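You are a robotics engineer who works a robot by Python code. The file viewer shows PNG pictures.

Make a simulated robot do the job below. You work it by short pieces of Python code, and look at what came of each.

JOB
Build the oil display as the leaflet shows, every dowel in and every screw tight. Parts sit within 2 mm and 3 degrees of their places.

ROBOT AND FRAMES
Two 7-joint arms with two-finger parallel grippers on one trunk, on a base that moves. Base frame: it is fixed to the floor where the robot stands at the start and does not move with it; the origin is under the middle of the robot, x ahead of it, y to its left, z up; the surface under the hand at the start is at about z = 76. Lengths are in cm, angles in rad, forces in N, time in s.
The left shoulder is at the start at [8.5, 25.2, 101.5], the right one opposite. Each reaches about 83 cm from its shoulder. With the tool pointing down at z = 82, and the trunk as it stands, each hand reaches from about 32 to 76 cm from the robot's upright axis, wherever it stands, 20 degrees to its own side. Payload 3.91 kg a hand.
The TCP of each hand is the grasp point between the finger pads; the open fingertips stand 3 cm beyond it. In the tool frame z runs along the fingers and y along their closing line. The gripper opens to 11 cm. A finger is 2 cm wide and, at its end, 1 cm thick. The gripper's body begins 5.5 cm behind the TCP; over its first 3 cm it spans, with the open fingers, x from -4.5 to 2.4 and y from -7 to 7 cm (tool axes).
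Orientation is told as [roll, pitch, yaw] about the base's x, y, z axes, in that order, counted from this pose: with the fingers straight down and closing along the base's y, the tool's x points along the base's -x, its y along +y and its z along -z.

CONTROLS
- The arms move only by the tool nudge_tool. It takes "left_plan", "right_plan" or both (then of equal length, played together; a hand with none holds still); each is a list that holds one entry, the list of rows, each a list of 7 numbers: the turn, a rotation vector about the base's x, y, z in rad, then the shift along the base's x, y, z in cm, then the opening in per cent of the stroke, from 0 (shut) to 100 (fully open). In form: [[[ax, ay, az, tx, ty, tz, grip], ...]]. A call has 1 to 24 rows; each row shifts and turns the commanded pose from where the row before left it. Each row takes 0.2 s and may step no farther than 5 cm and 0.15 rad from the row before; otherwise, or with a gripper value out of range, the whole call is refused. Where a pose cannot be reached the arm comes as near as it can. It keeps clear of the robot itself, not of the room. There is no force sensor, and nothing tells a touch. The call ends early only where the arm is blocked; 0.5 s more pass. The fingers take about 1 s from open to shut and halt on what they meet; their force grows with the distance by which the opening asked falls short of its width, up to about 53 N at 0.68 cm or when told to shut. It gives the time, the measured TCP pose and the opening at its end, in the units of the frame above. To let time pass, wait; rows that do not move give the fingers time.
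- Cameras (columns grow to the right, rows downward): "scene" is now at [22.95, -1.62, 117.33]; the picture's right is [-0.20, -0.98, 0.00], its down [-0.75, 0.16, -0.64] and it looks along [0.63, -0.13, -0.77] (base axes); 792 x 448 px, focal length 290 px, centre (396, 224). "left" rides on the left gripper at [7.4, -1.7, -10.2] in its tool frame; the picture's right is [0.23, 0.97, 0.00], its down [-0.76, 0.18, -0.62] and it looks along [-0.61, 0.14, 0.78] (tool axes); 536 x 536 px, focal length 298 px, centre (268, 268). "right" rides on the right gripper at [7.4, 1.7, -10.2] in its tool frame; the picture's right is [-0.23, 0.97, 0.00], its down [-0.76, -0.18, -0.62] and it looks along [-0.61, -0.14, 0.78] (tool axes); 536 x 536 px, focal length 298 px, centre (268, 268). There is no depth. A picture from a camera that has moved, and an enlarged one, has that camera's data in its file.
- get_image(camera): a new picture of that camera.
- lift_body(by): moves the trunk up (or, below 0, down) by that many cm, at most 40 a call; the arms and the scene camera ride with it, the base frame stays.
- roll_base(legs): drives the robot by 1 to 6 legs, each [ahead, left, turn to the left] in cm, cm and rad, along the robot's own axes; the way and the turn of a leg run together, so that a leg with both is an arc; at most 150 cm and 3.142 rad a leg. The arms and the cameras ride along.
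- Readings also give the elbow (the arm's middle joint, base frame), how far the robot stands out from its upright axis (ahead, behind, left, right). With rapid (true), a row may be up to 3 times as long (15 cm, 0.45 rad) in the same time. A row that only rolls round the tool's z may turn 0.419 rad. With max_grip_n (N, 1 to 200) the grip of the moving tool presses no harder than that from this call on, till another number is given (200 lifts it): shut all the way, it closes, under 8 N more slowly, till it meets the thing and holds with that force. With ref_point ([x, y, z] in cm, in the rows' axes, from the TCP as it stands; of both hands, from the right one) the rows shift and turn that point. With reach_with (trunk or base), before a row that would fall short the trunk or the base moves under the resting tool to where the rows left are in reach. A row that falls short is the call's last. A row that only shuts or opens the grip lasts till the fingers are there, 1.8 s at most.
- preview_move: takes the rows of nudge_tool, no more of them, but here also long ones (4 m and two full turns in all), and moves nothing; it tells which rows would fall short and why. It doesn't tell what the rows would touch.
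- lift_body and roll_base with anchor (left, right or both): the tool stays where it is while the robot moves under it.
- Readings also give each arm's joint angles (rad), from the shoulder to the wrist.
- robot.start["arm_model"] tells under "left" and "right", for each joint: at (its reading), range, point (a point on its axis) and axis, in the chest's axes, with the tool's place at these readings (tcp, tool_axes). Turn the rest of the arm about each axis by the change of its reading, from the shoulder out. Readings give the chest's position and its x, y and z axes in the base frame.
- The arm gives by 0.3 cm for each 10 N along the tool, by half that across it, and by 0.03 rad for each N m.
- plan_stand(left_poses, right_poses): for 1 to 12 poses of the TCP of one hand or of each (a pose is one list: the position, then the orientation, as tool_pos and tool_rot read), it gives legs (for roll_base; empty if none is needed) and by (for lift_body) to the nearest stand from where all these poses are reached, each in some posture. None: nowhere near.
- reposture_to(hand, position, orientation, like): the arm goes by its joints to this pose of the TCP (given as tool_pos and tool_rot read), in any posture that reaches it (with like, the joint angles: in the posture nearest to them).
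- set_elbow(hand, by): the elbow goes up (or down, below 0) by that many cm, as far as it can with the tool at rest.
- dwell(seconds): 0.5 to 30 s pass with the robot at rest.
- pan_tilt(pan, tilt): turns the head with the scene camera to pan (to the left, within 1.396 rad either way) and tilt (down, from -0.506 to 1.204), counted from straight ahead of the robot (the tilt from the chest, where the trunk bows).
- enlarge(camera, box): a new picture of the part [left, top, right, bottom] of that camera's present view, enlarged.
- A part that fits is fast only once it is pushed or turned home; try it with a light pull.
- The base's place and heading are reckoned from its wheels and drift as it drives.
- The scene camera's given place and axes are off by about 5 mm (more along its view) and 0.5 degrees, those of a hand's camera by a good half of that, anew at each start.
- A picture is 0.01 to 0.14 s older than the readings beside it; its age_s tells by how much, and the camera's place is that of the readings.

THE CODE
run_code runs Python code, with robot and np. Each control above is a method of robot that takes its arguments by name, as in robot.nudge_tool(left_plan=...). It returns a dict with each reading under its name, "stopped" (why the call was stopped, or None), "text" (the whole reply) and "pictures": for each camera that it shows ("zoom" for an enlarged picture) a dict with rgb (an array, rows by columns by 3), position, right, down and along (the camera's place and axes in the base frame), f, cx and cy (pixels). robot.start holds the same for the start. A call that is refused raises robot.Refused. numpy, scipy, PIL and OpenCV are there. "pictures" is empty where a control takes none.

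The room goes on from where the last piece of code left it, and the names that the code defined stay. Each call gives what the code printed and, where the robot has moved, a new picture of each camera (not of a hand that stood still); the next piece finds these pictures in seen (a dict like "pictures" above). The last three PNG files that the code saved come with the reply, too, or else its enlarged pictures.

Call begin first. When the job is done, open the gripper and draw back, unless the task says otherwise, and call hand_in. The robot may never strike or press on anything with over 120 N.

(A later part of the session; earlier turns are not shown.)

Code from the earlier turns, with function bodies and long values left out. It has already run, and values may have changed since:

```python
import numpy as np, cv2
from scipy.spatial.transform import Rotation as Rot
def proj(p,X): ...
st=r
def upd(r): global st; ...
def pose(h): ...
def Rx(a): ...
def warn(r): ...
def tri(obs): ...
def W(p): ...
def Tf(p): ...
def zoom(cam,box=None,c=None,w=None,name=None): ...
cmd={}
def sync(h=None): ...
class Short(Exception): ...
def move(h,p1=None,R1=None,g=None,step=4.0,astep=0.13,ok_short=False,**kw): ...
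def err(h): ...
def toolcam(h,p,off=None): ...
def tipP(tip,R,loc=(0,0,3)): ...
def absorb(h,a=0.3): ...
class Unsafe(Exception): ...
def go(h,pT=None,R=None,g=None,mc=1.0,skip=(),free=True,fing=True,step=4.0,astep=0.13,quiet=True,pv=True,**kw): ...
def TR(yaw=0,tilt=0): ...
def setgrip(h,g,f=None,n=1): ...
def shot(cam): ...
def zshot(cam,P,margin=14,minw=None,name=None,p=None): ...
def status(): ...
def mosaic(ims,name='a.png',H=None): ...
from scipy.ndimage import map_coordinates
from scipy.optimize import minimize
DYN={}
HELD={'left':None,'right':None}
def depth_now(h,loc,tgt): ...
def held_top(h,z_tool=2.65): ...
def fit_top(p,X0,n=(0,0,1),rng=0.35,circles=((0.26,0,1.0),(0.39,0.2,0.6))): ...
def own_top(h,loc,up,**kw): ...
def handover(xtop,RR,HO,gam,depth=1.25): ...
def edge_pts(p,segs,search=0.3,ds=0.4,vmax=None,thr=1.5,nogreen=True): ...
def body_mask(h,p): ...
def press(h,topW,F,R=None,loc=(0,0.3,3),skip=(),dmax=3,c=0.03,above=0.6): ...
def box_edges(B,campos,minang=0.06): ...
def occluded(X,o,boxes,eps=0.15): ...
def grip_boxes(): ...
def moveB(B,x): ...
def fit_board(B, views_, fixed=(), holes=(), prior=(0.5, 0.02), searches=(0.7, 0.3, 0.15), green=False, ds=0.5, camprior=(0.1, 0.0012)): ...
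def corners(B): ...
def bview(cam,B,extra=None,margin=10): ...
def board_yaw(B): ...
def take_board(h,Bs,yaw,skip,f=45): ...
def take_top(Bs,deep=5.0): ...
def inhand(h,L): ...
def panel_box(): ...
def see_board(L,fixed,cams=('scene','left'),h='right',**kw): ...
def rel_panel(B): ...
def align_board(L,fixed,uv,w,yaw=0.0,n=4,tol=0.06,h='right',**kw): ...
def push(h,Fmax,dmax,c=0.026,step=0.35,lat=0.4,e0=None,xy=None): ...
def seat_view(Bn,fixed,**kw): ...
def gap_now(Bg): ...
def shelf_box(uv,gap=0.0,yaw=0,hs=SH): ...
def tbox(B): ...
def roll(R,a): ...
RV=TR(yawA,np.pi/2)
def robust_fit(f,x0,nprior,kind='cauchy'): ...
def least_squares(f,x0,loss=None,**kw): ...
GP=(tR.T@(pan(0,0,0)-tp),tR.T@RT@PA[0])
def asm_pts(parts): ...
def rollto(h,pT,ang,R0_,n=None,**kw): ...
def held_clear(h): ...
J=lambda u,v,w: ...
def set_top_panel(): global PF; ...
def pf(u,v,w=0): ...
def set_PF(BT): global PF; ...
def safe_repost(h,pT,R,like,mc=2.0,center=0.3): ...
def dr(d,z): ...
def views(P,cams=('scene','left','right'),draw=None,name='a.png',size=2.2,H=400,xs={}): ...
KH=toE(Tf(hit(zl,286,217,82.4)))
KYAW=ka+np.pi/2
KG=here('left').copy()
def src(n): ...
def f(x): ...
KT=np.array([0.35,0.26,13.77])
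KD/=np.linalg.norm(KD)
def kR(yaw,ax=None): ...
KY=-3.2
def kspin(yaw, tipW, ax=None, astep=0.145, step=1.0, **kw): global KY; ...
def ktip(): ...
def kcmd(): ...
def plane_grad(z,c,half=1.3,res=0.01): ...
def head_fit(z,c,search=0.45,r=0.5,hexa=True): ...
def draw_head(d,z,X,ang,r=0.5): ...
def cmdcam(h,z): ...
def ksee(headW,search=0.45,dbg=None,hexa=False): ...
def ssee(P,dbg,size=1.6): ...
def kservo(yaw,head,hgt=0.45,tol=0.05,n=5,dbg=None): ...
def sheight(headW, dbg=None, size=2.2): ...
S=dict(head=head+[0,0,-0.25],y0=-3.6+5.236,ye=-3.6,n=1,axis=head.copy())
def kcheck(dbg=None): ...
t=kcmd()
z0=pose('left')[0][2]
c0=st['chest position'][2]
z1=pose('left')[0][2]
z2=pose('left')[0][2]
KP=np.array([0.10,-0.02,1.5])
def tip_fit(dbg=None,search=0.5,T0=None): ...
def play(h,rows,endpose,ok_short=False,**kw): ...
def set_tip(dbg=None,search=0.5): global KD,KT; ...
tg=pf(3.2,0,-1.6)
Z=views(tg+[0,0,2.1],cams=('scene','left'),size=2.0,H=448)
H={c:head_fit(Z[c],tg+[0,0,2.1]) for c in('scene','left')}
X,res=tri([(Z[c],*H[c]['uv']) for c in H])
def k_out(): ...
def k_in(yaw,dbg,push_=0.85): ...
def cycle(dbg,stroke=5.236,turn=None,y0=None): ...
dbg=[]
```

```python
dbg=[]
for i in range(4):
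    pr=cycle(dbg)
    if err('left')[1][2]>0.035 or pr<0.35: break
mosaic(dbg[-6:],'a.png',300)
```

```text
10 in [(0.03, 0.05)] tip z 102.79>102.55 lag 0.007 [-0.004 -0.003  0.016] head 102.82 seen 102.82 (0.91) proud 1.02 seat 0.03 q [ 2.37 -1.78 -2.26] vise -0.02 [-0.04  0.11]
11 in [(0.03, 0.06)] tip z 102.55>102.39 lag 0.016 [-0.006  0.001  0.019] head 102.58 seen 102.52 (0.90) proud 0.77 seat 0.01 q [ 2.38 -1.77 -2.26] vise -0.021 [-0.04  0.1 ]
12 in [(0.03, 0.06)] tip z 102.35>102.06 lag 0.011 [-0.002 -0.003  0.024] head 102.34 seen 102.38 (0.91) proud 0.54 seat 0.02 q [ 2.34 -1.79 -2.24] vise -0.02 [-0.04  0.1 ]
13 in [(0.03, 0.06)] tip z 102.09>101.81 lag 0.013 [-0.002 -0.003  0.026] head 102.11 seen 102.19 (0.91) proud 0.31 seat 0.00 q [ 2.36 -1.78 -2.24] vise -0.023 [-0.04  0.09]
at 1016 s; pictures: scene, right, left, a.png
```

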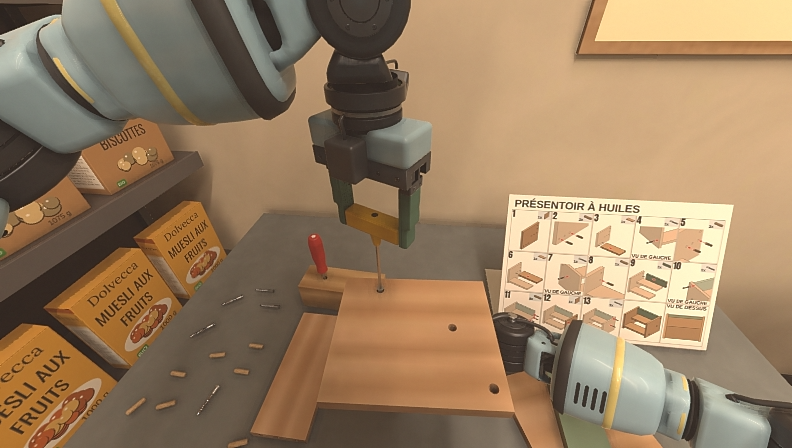

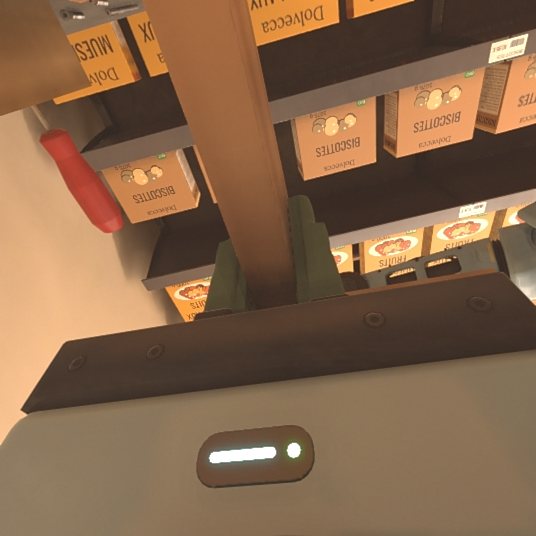

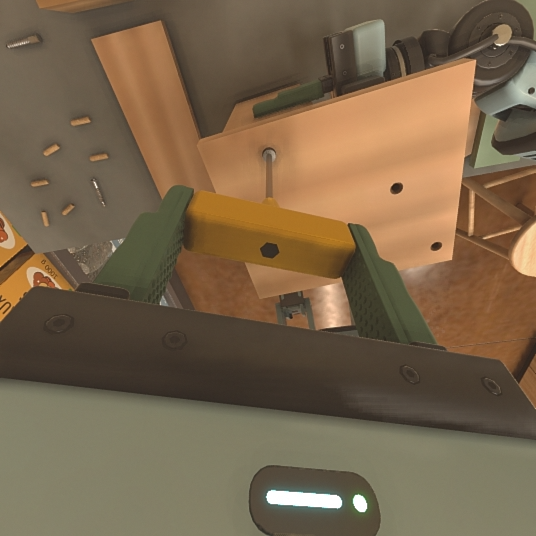

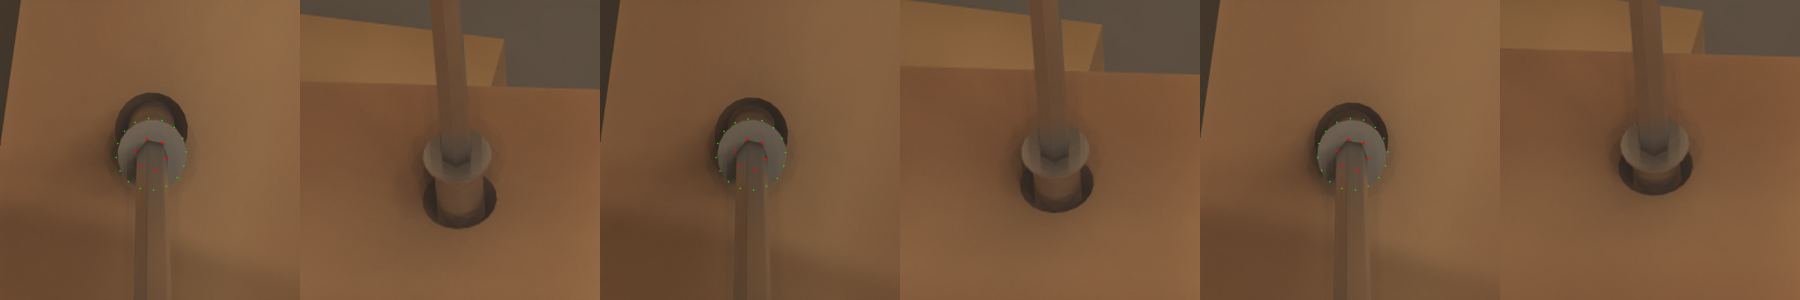

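```python
def turn_watch(total,lagmax,inc=0.43,ymin=-3.85):
    log=[]; done=0; hit_=False
    while done<total-1e-3 and KY>ymin+0.02:
        lag=err('left')[1][2]; a=min(inc if lag<lagmax-0.018 else 0.06,total-done,KY-ymin)
        kspin(KY-a,kcmd()+[0,0,-0.3*a/6.283]); done+=a; lag=err('left')[1][2]; log.append((round(done,2),int(lag*1000),int(err('right')[1][2]*1000)))
        if lag>lagmax: hit_=True; break
    S['head'][2]-=0.3*done/6.283
    print(' turn',log); return hit_
def cycle_t(dbg,lagmax=0.045,inc=0.29,y0=None):
    if y0 is None:
        y0=KY+np.pi/3*np.floor((1.72-KY)/(np.pi/3)); k_out()
    d=[]; inf=k_in(y0,d); z0=ktip()[2]; S['n']+=1
    r=turn_watch(5.236,lagmax,inc); z1=ktip()[2]
    S['head'][2]=(S['head'][2]+z1+0.27)/2; ssee(S['head'],d,1.5); es,et,H=kcheck(d)
    print(S['n'],'in',inf,'tip z %.2f>%.2f'%(z0,z1),'proud %.2f'%(S['head'][2]-tg[2]),'seat %.2f'%np.linalg.norm(es),'gaps',st['left_finger_gap'],st['right_finger_gap'])
    dbg+=d[-2:]; return r
dbg=[]
if not cycle_t(dbg): cycle_t(dbg)
mosaic(dbg,'a.png',400)
```

```text
turn [(0.29, 20, -19), (0.58, 21, -25), (0.87, 22, -25), (1.16, 21, -25), (1.45, 29, -27), (1.51, 25, -23), (1.8, 28, -25), (1.86, 22, -23), (2.15, 25, -23), (2.44, 23, -23), (2.73, 24, -24), (3.02, 28, -23), (3.08, 26, -26), (3.37, 23, -25), (3.66, 23, -25), (3.95, 26, -27), (4.24, 25, -28), (4.53, 25, -27), (4.82, 24, -26), (5.11, 21, -24), (5.24, 15, -24)]
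14 in [(0.03, 0.05)] tip z 101.90>101.56 proud 0.04 seat 0.01 gaps 7.49 1.57
 turn [(0.29, 23, -24), (0.58, 30, -26), (0.64, 24, -25), (0.93, 28, -26), (0.99, 25, -26), (1.28, 24, -25), (1.57, 28, -26), (1.63, 26, -24), (1.92, 24, -26), (2.21, 26, -25), (2.5, 31, -27), (2.56, 21, -26), (2.85, 27, -28), (2.91, 30, -29), (2.97, 19, -30), (3.26, 26, -25), (3.55, 22, -27), (3.84, 26, -25), (4.13, 23, -25), (4.42, 23, -30), (4.71, 22, -31), (5.0, 20, -30), (5.24, 32, -31)]
15 in [(0.03, 0.05)] tip z 101.59>101.32 proud -0.21 seat 0.02 gaps 7.49 1.57
at 1077 s; pictures: scene, right, left, a.png
```

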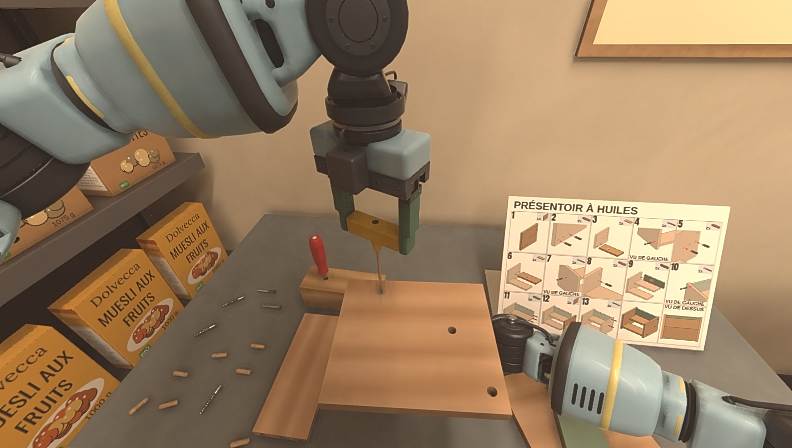

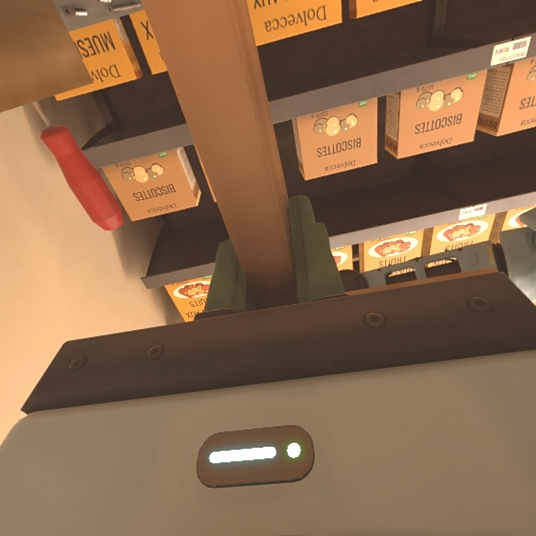

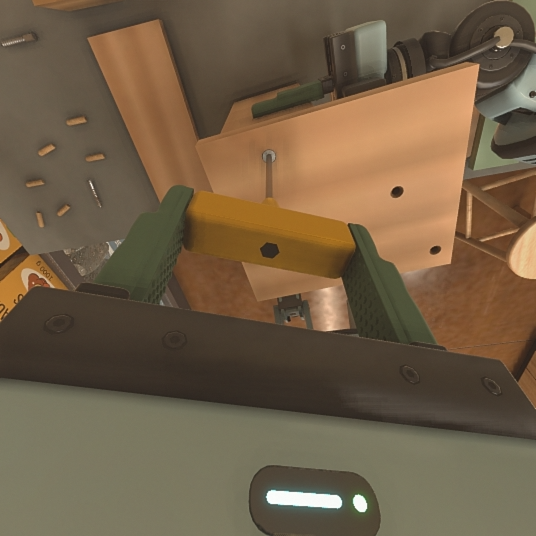

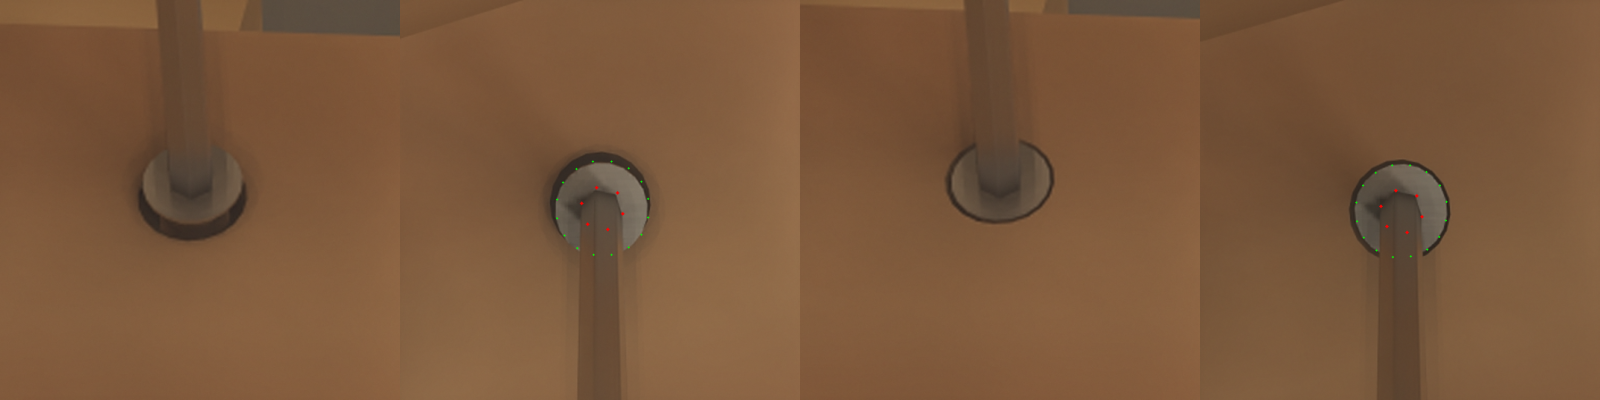

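```python
dbg=[]
r=cycle_t(dbg,lagmax=0.05,inc=0.145); print(r)
mosaic(dbg,'a.png',400)
```

```text
turn [(0.14, 34, -30), (0.2, 36, -31), (0.27, 31, -30), (0.41, 32, -30), (0.47, 36, -33), (0.53, 32, -37), (0.59, 35, -34), (0.65, 35, -34), (0.71, 34, -36), (0.77, 39, -34), (0.83, 32, -29), (0.89, 38, -38), (0.95, 39, -33), (1.01, 29, -34), (1.16, 37, -36), (1.22, 32, -33), (1.28, 39, -34), (1.34, 33, -35), (1.4, 35, -33), (1.46, 34, -32), (1.52, 31, -33), (1.66, 33, -33), (1.72, 31, -34), (1.87, 40, -37), (1.93, 33, -37), (1.99, 40, -34), (2.05, 30, -32), (2.19, 33, -32), (2.25, 35, -33), (2.31, 33, -34), (2.37, 38, -30), (2.43, 40, -32), (2.49, 36, -31), (2.55, 31, -32), (2.7, 36, -32), (2.76, 35, -32), (2.82, 33, -34), (2.88, 34, -36), (2.94, 36, -36), (3.0, 34, -37), (3.06, 32, -36), (3.12, 34, -38), (3.18, 35, -35), (3.24, 41, -34), (3.3, 40, -35), (3.36, 32, -38), (3.42, 33, -35), (3.48, 34, -34), (3.54, 32, -34), (3.6, 36, -37), (3.66, 36, -38), (3.72, 34, -38), (3.78, 32, -38), (3.84, 35, -38), (3.9, 35, -35), (3.96, 34, -36), (4.02, 31, -36), (4.16, 31, -37), (4.31, 36, -35), (4.37, 38, -37), (4.43, 38, -37), (4.49, 31, -33), (4.63, 34, -38), (4.69, 30, -40), (4.83, 33, -39), (4.89, 41, -38), (4.95, 38, -37), (5.01, 34, -36), (5.07, 33, -38), (5.13, 32, -38), (5.19, 34, -37), (5.24, 37, -41)]
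16 in [(0.04, 0.04)] tip z 101.42>101.15 proud -0.42 seat 0.02 gaps 7.49 1.56
False
at 1130 s; pictures: scene, right, a.png
```

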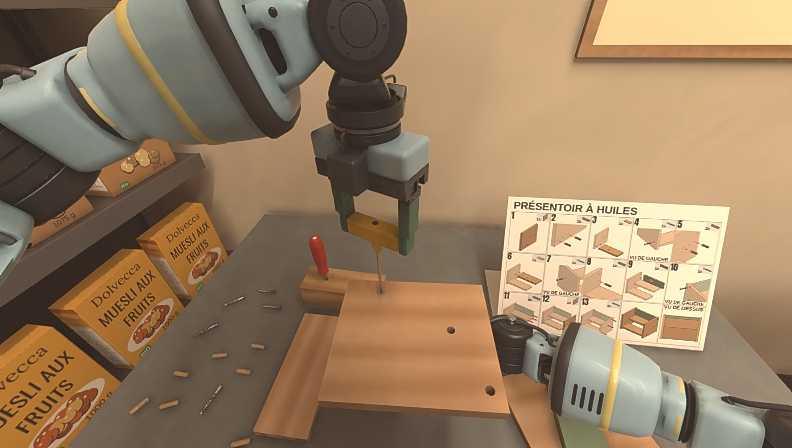

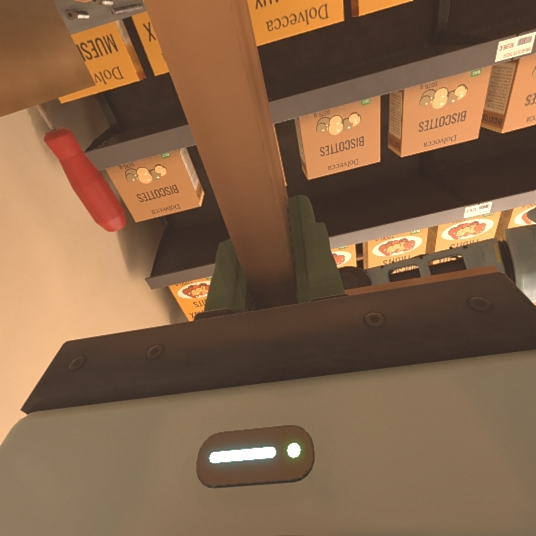

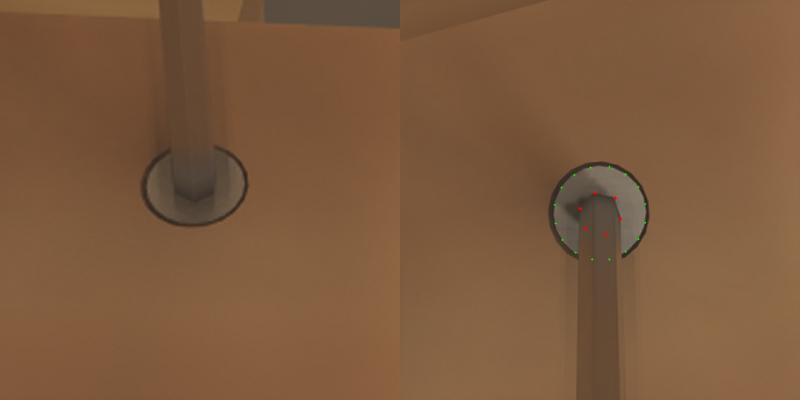

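```python
dbg=[]
r=cycle_t(dbg,lagmax=0.06,inc=0.145); print(r)
mosaic(dbg,'a.png',400)
```

```text
turn [(0.14, 40, -31), (0.29, 35, -33), (0.43, 40, -37), (0.58, 30, -36), (0.72, 37, -40), (0.87, 34, -38), (1.01, 39, -41), (1.16, 40, -37), (1.3, 38, -38), (1.45, 38, -36), (1.59, 38, -36), (1.74, 33, -39), (1.89, 34, -41), (2.03, 38, -37), (2.17, 39, -39), (2.32, 37, -40), (2.46, 35, -39), (2.61, 41, -41), (2.75, 39, -42), (2.9, 37, -38), (3.04, 37, -45), (3.19, 56, -50), (3.25, 54, -54), (3.31, 69, -54)]
17 in [(0.04, 0.04)] tip z 101.24>100.93 proud -0.59 seat 0.00 gaps 7.49 1.58
True
at 1158 s; pictures: scene, right, left, a.png
```

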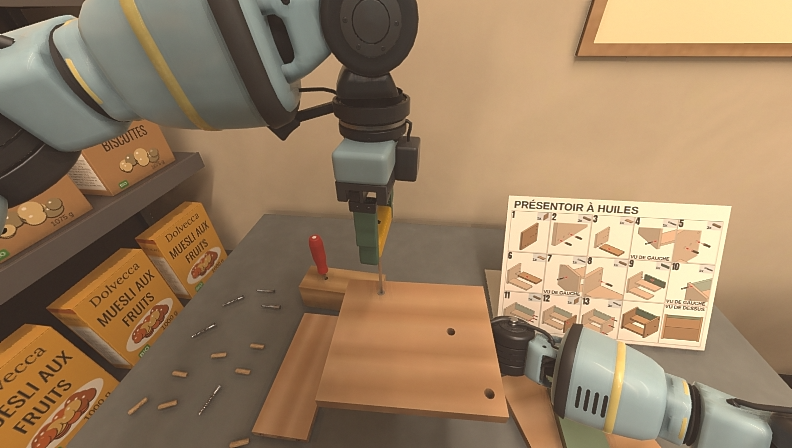

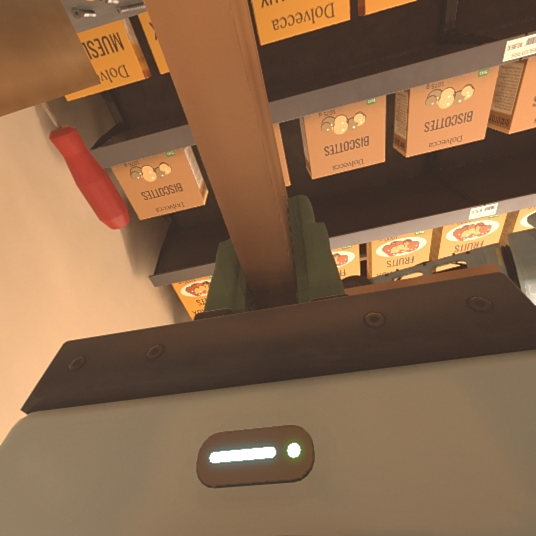

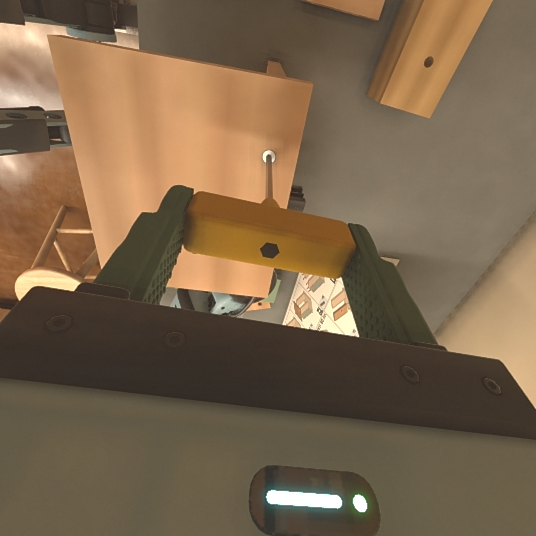

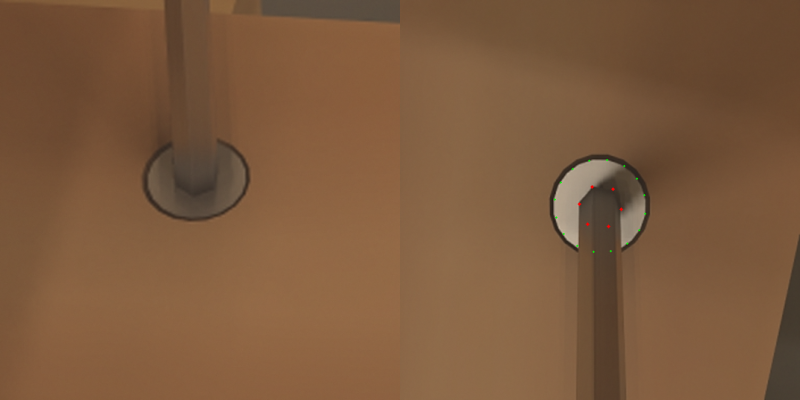

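```python
for i in range(6):
    kspin(KY-0.04,kcmd()); eL,eR=err('left')[1][2],err('right')[1][2]
    print(i,eL,eR,st['left_finger_gap'],st['right_finger_gap'])
    if eL>0.08 or st['right_finger_gap']>1.72: break
dbg=[]; ssee(S['head'],dbg,1.5); kcheck(dbg); mosaic(dbg,'a.png',400)
```

```text
0 0.069 -0.06 7.49 1.58
1 0.075 -0.063 7.49 1.58
2 0.079 -0.063 7.49 1.58
3 0.078 -0.065 7.49 1.58
4 0.08 -0.069 7.49 1.58
5 0.087 -0.07 7.49 1.58
at 1162 s; pictures: scene, right, left, a.png
```

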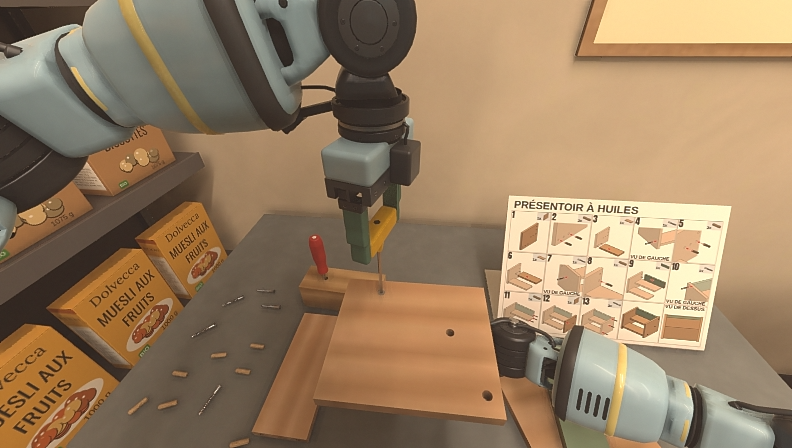

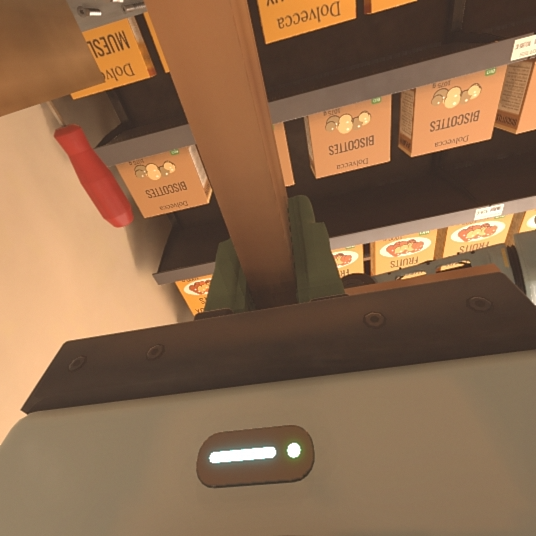

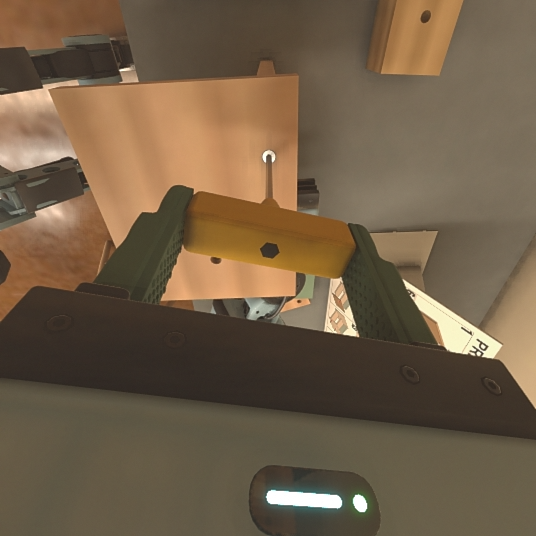

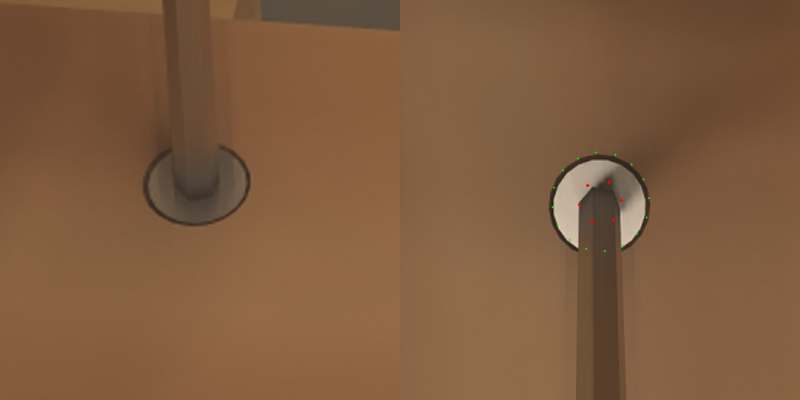

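```python
def k_release():
    for i in range(6):
        lag=err('left')[1][2]
        if lag<0.012: break
        kspin(KY+min(0.1,lag*1.7),kcmd())
    print('released',err('left'),err('right'))
    t=kcmd(); t[2]=S['head'][2]+0.9; kspin(KY,t,step=0.4); e=err('left'); print(e)
    if abs(e[0][2])>0.35: raise Unsafe('not free')
    kspin(KY,t+[0,0,2])
k_release(); kspin(KYAW,kcmd()); set_tip(); print(KT); status()
print(KG,KH); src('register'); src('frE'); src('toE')
```

```text
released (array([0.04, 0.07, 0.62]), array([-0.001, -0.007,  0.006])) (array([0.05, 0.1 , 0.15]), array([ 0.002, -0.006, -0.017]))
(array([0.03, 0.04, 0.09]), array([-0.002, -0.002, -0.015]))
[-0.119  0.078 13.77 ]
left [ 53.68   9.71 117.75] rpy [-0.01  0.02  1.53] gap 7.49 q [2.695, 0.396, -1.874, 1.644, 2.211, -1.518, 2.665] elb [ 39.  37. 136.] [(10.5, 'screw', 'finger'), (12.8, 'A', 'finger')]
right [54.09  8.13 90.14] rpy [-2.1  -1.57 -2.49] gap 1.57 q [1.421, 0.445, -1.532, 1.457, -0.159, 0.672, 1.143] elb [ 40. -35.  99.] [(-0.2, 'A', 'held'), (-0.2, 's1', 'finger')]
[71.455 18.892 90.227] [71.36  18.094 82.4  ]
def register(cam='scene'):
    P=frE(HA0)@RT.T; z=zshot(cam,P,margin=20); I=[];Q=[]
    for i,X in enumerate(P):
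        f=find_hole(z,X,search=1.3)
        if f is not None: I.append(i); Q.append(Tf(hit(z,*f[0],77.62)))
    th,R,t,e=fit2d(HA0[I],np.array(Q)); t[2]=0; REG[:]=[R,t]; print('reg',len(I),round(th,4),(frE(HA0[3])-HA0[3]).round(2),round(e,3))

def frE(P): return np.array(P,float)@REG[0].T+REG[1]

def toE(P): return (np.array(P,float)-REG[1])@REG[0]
at 1170 s; pictures: scene, right, left, 1949_zoom.png
```

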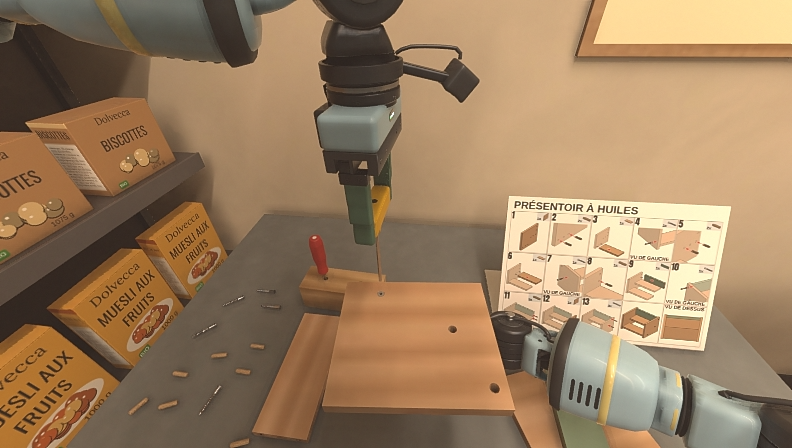

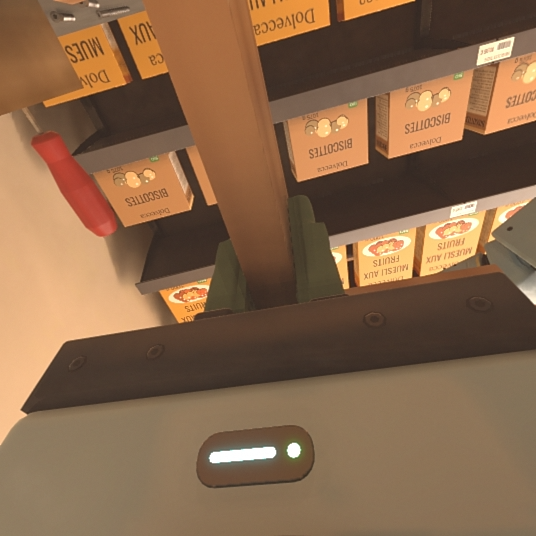

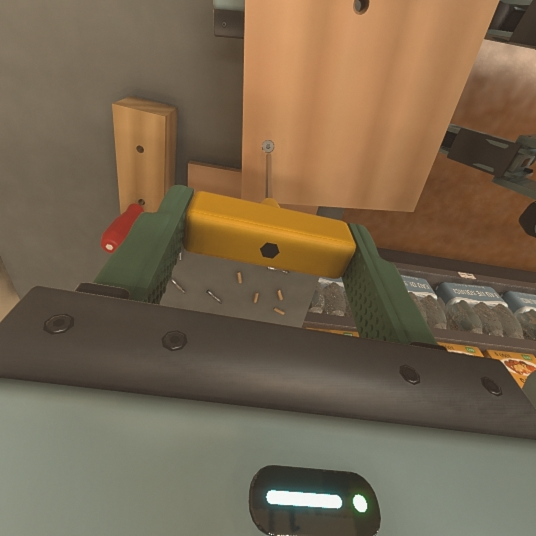

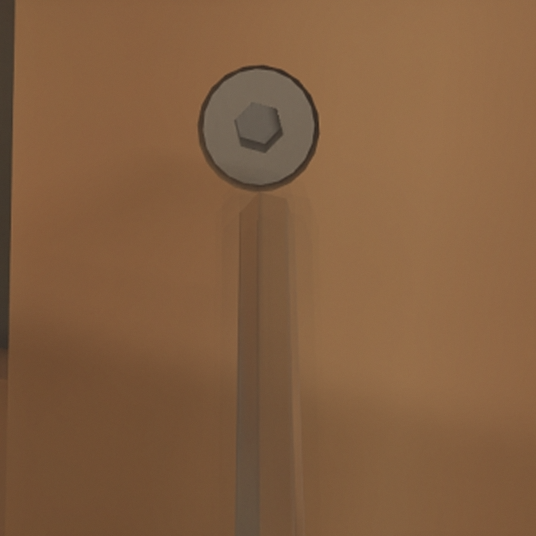

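```python
KHT=np.array([71.04,18.91,82.4])
def key_over_block(dbg):
    R=kR(KYAW); z0=Tf(cmd['left'][0])[2]
    go('left',(KHT[0]-2,KHT[1]-1,z0),R); go('left',Tf(tipP(W(KHT+[0,0,4]),R,KT)),R,skip=('key',))
    hole=W(KHT)
    for i in range(4):
        pl=shot('left'); q=cmdcam('left',pl); z=cmdcam('left',zoom('left',c=proj(q,hole),w=56))
        H=head_fit(z,hole,search=0.7,r=0.48,hexa=False); hole=H['X']; e=hole-kcmd(); print(Tf(hole).round(2),Tf(e).round(2),round(H['r'],2),round(H['s'],2))
        d=z['rgb'].copy(); draw_head(d,z,H['X'],0,H['r']); dbg.append(d)
        if H['s']<0.55: raise Unsafe('hole not seen')
        if i>0 and np.linalg.norm(e[:2])<0.12: return hole
        move('left',tipP(hole+[0,0,1.0],R,KT),R)
    return hole
dbg=[]; hole=key_over_block(dbg); mosaic(dbg[-3:],'a.png',400); status()
```

```text
[70.85 18.77 82.4 ] [-0.23 -0.18 -4.06] 0.51 0.71
[71.05 18.67 82.4 ] [ 0.19 -0.09 -1.  ] 0.49 0.62
[70.91 18.7  82.4 ] [-0.13  0.03 -1.  ] 0.51 0.67
[71.13 18.77 82.4 ] [ 0.21  0.07 -1.  ] 0.5 0.67
left [71.   18.94 97.24] rpy [-0.01  0.02  1.53] gap 7.49 q [2.225, 0.346, -2.033, 1.105, 1.951, -1.319, 2.199] elb [ 45.  36. 122.] [(4.1, 'key', 'finger'), (6.5, 'red', 'finger')]
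right [54.08  8.12 90.14] rpy [-2.21 -1.57 -2.38] gap 1.57 q [1.424, 0.447, -1.532, 1.461, -0.159, 0.67, 1.145] elb [ 40. -35.  99.] [(-0.2, 'A', 'held'), (-0.2, 's1', 'held')]
at 1175 s; pictures: scene, right, left, a.png
```

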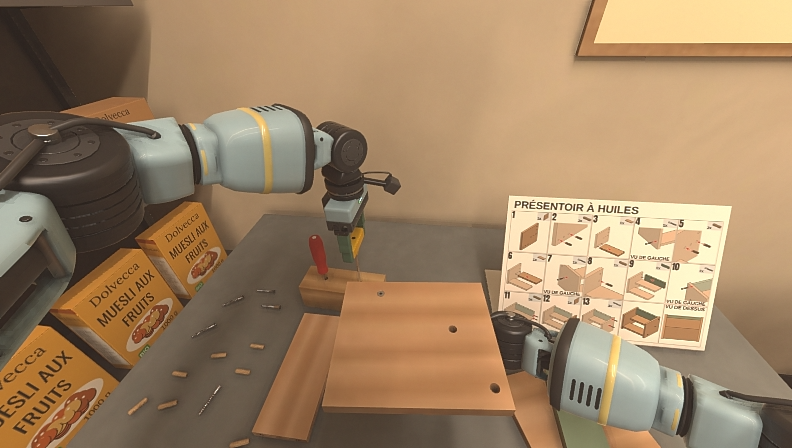

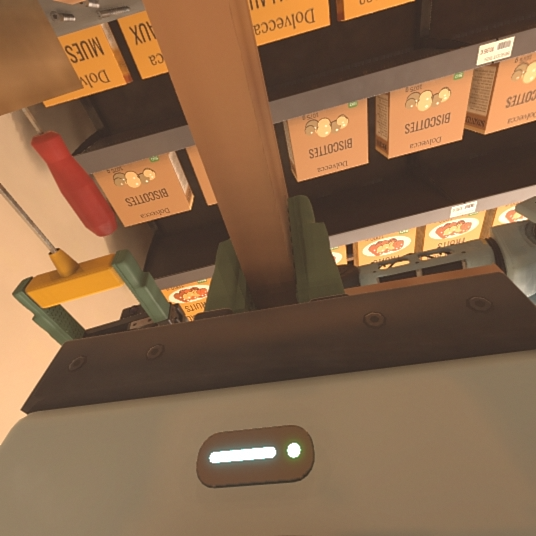

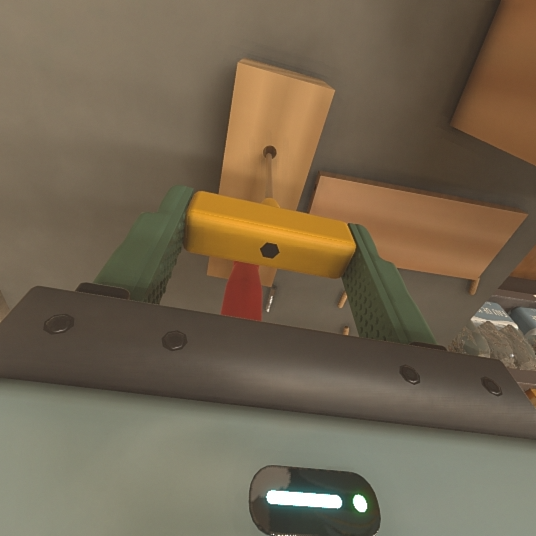

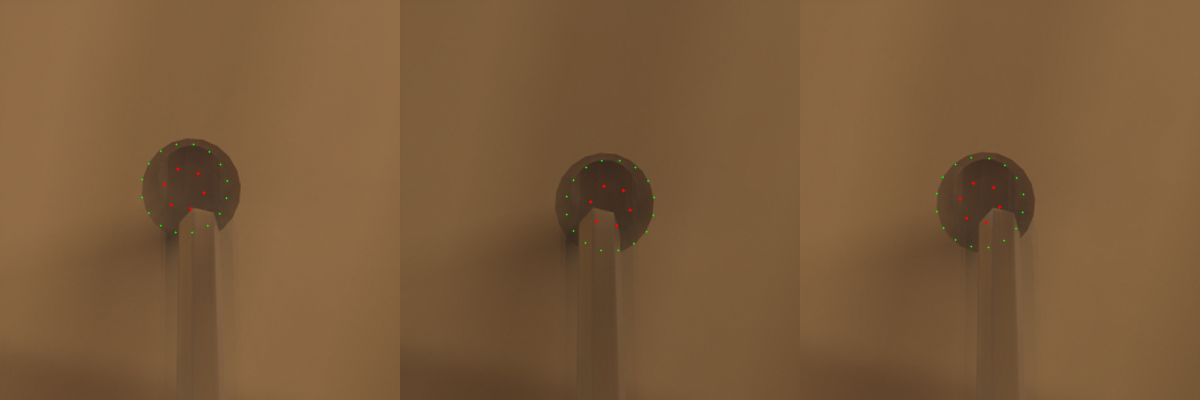

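```python
def key_down():
    global KG2
    R=kR(KYAW); p=Tf(cmd['left'][0])
    for z in (95.2,93,91,90.3):
        move('left',W((p[0],p[1],z)),R,step=0.6); e=err('left'); print(z,e)
        if e[0][2]>0.5: raise Unsafe('key blocked')
    KG2=Tf(pose('left')[0]); setgrip('left',100); setgrip('left',100)
    go('left',(p[0],p[1],98),R,skip=('key','red'))
key_down(); print(KG2); status()
```

```text
95.2 (array([ 0.03,  0.12, -0.15]), array([ 0.003, -0.004, -0.005]))
93 (array([ 0.07, -0.01, -0.06]), array([-0.003,  0.001, -0.006]))
91 (array([-0.09,  0.02, -0.07]), array([-0.003,  0.003, -0.007]))
90.3 (array([-0.04, -0.15, -0.07]), array([-0.001,  0.   , -0.007]))
[71.053 18.751 90.23 ]
left [71.05 18.83 97.83] rpy [-0.01  0.02  1.53] gap 10.97 q [2.229, 0.342, -2.021, 1.089, 1.957, -1.339, 2.189] elb [ 45.  35. 122.] [(4.9, 'key', 'finger'), (7.1, 'red', 'finger')]
right [54.08  8.12 90.14] rpy [-2.02 -1.57 -2.57] gap 1.57 q [1.424, 0.447, -1.532, 1.461, -0.159, 0.67, 1.145] elb [ 40. -35.  99.] [(-0.2, 'A', 'held'), (-0.2, 's1', 'held')]
at 1181 s; pictures: scene, right, left
```

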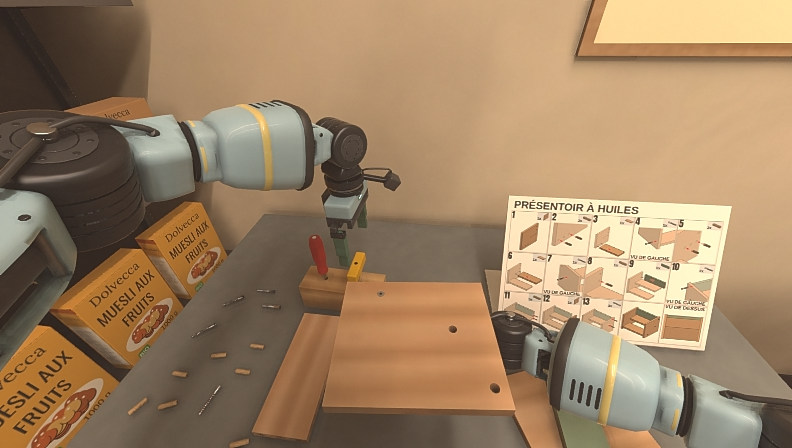

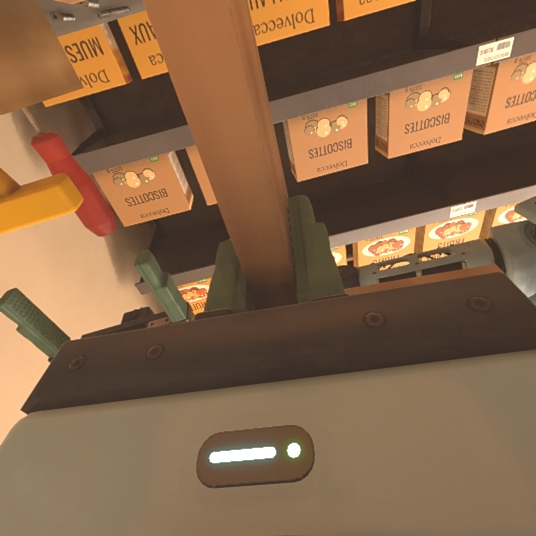

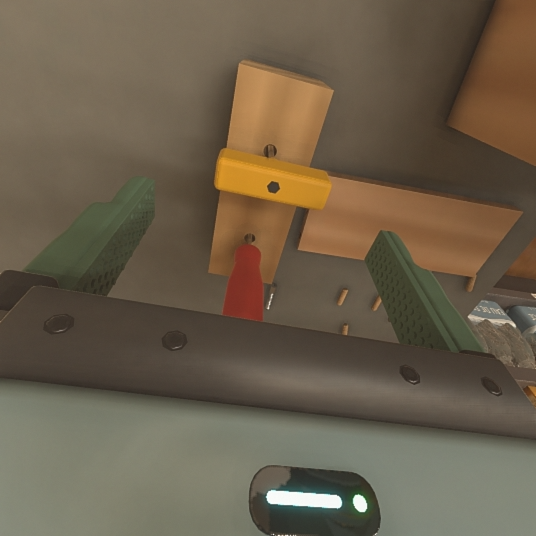

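```python
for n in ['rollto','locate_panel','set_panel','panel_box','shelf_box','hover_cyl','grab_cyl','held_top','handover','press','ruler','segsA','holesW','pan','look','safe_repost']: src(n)
DYN.pop('screw',None)
go('left',(64,24,104),TR(1.57,0.3),g=30)
go('left',(56,30,98),TR(1.57,1.2))
go('left',(54,27,94),TR(1.57,1.75))
set_top_panel()
z=zshot('left',[pf(-2,-2.2,-1.6),pf(-2,2.2,2)],margin=6,name='a.png'); status()
```

```text
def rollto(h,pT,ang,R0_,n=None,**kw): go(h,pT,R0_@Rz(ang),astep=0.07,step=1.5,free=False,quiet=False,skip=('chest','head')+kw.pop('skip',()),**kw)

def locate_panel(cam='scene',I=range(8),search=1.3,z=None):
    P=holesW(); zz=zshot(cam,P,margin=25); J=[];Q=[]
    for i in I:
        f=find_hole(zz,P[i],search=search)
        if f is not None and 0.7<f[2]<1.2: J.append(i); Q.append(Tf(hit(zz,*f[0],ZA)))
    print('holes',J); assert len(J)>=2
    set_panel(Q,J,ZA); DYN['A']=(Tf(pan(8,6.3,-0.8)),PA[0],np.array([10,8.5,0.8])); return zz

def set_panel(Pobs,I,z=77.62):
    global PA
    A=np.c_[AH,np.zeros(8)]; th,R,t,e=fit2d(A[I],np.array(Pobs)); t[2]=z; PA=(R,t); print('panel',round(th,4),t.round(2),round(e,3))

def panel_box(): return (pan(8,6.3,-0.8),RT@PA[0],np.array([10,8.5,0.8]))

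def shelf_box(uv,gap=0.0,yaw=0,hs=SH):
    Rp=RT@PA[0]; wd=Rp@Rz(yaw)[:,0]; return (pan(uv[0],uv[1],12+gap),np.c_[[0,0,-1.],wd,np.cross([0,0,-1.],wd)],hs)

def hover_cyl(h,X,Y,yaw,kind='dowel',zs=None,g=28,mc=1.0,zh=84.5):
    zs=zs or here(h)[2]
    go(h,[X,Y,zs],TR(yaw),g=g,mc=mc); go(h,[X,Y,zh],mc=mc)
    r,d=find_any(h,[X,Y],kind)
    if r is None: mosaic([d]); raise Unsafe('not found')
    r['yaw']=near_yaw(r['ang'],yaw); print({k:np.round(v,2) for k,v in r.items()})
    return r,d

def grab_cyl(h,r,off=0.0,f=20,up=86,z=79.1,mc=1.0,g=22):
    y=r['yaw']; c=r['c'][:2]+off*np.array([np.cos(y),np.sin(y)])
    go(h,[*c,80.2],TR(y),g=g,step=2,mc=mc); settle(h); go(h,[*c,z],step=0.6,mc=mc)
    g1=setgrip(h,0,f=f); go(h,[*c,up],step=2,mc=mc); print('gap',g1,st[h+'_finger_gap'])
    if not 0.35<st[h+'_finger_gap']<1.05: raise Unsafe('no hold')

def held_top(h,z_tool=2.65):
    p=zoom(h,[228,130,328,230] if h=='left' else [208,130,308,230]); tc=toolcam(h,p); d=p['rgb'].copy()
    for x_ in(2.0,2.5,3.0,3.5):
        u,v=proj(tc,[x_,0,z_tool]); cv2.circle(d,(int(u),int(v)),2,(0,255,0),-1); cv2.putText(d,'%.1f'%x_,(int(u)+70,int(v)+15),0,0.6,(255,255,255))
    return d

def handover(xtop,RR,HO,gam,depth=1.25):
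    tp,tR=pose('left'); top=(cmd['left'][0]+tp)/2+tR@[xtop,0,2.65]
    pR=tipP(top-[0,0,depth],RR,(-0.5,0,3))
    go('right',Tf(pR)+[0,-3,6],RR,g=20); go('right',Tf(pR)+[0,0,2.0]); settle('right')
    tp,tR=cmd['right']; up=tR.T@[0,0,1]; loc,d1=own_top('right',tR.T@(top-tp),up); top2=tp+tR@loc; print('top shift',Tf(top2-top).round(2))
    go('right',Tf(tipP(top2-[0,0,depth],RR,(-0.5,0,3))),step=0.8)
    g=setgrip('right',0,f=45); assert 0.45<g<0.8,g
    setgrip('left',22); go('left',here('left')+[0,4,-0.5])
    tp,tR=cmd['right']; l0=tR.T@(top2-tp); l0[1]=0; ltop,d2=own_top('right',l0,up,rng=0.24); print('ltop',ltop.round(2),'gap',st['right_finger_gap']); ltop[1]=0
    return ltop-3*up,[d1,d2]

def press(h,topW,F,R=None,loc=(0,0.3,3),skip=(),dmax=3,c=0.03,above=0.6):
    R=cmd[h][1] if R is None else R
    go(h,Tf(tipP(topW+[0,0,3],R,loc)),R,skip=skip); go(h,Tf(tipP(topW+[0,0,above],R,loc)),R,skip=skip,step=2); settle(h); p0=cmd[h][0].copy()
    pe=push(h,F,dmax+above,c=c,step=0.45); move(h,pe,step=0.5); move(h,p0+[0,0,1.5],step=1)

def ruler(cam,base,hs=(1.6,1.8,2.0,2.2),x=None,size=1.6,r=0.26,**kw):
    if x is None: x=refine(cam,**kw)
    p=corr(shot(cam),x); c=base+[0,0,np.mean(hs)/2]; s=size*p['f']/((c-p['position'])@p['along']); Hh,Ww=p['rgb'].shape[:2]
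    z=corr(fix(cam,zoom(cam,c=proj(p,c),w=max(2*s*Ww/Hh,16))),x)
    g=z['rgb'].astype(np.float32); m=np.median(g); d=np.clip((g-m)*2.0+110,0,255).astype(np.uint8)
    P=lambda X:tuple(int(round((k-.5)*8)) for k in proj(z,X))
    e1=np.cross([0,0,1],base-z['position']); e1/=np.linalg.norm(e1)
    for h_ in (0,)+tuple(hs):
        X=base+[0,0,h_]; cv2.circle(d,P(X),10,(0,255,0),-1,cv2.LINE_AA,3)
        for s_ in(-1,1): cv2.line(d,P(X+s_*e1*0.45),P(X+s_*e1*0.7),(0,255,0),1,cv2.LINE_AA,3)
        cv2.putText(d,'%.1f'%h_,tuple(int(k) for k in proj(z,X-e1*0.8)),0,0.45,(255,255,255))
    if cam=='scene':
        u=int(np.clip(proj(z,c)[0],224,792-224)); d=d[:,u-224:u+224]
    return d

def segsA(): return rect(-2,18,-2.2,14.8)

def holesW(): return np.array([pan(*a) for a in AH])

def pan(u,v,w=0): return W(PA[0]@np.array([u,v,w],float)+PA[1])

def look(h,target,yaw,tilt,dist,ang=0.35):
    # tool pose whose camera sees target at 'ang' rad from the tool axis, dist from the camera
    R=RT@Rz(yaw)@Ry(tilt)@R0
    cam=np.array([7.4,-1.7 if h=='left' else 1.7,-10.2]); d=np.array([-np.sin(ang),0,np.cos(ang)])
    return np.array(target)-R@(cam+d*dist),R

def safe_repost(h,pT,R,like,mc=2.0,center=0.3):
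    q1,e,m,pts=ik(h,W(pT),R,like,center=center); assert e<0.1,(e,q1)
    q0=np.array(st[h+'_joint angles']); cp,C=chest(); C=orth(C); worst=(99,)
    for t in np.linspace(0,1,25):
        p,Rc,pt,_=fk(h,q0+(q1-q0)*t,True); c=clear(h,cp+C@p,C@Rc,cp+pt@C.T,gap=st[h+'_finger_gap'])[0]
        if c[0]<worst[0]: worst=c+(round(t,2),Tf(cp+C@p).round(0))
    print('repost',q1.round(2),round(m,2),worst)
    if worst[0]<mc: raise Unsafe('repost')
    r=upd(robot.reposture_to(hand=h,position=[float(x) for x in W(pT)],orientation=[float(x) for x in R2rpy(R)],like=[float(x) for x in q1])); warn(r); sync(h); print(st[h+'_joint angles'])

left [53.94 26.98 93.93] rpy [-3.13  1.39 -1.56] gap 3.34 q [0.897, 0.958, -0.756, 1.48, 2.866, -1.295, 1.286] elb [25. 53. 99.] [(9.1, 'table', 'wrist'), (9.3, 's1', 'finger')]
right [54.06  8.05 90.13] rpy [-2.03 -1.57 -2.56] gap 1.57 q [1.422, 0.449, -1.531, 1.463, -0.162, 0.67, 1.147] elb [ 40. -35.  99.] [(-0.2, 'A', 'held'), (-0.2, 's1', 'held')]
at 1186 s; pictures: scene, left, a.png
```

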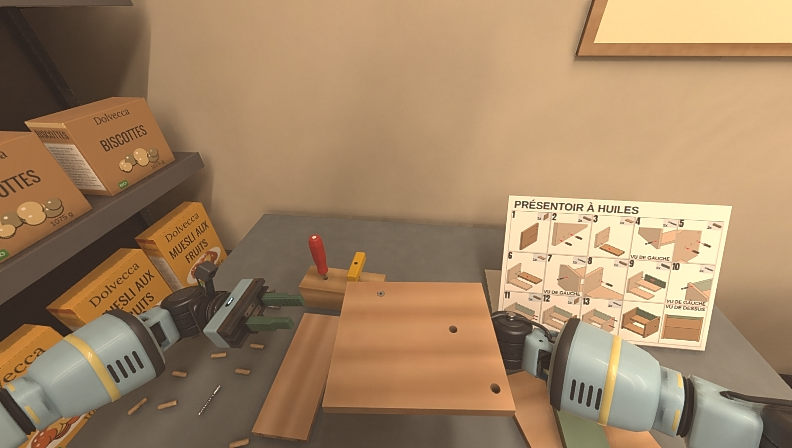

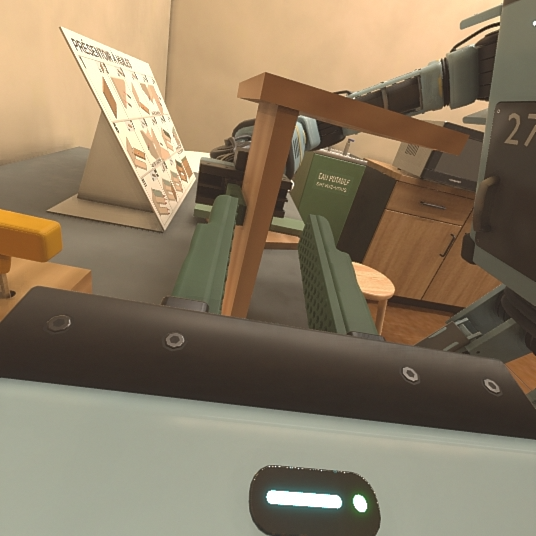

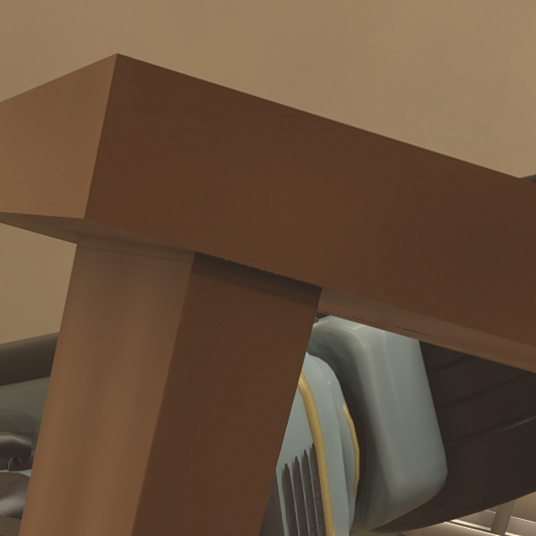

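```python
go('left',(52,36,100),TR(1.57,1.0)); go('left',(48,40,100),TR(1.57,0.3))
print(GP, Tf(RV@[0,0,1]), Tf(RV@[1,0,0]), HELD['right'].shape)
for k in ('A','s1'): DYN.pop(k,None)
sync('right')
rollto('right',(54,8,93),np.pi,RV,skip=('htable','hstack'),mc=0.5)
rollto('right',(55,8,100),np.pi,RV)
rollto('right',(55,8,100),2.6,RV)
rollto('right',(53,8,100),2.05,RV)
status()
```

```text
(array([-9.989,  0.014,  4.942]), array([[ 0.   ,  0.001,  1.   ],
       [-0.   ,  1.   , -0.001],
       [-1.   , -0.   ,  0.   ]])) [-0.122  0.993 -0.   ] [-0.  0.  1.] (270, 3)
((4.7, 'table', 'cam', np.float64(0.5)), np.float64(0.0), np.float64(0.88), array([ 1.48,  0.48, -1.54,  1.54, -0.16,  0.62,  1.2 ]))
((5.3, 'table', 'held', np.float64(0.33)), np.float64(0.0), np.float64(0.88), array([ 1.62,  0.51, -1.54,  1.63, -0.13,  0.57,  1.33]))
((6.1, 'key', 'held', np.float64(1.0)), np.float64(0.0), np.float64(0.88), array([ 1.54,  0.5 , -1.42,  1.63, -0.32,  0.59,  0.93]))
((4.3, 'key', 'held', np.float64(0.5)), np.float64(0.0), np.float64(0.8), array([ 1.44,  0.52, -1.31,  1.71, -0.52,  0.57,  0.53]))
left [48.04 40.2  99.85] rpy [0.   0.3  1.57] gap 3.34 q [1.255, 1.4, -0.688, 2.019, 1.787, -1.588, 2.161] elb [ 21.  59. 113.] [(3.2, 'rack', 'elbow'), (21.0, 'stack', 'finger')]
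right [53.08  7.98 99.86] rpy [-1.58 -0.48 -3.02] gap 1.57 q [1.428, 0.52, -1.309, 1.723, -0.524, 0.562, 0.532] elb [ 39. -38. 100.] [(4.6, 'key', 'held'), (10.9, 'block', 'held')]
at 1195 s; pictures: scene, right, left
```

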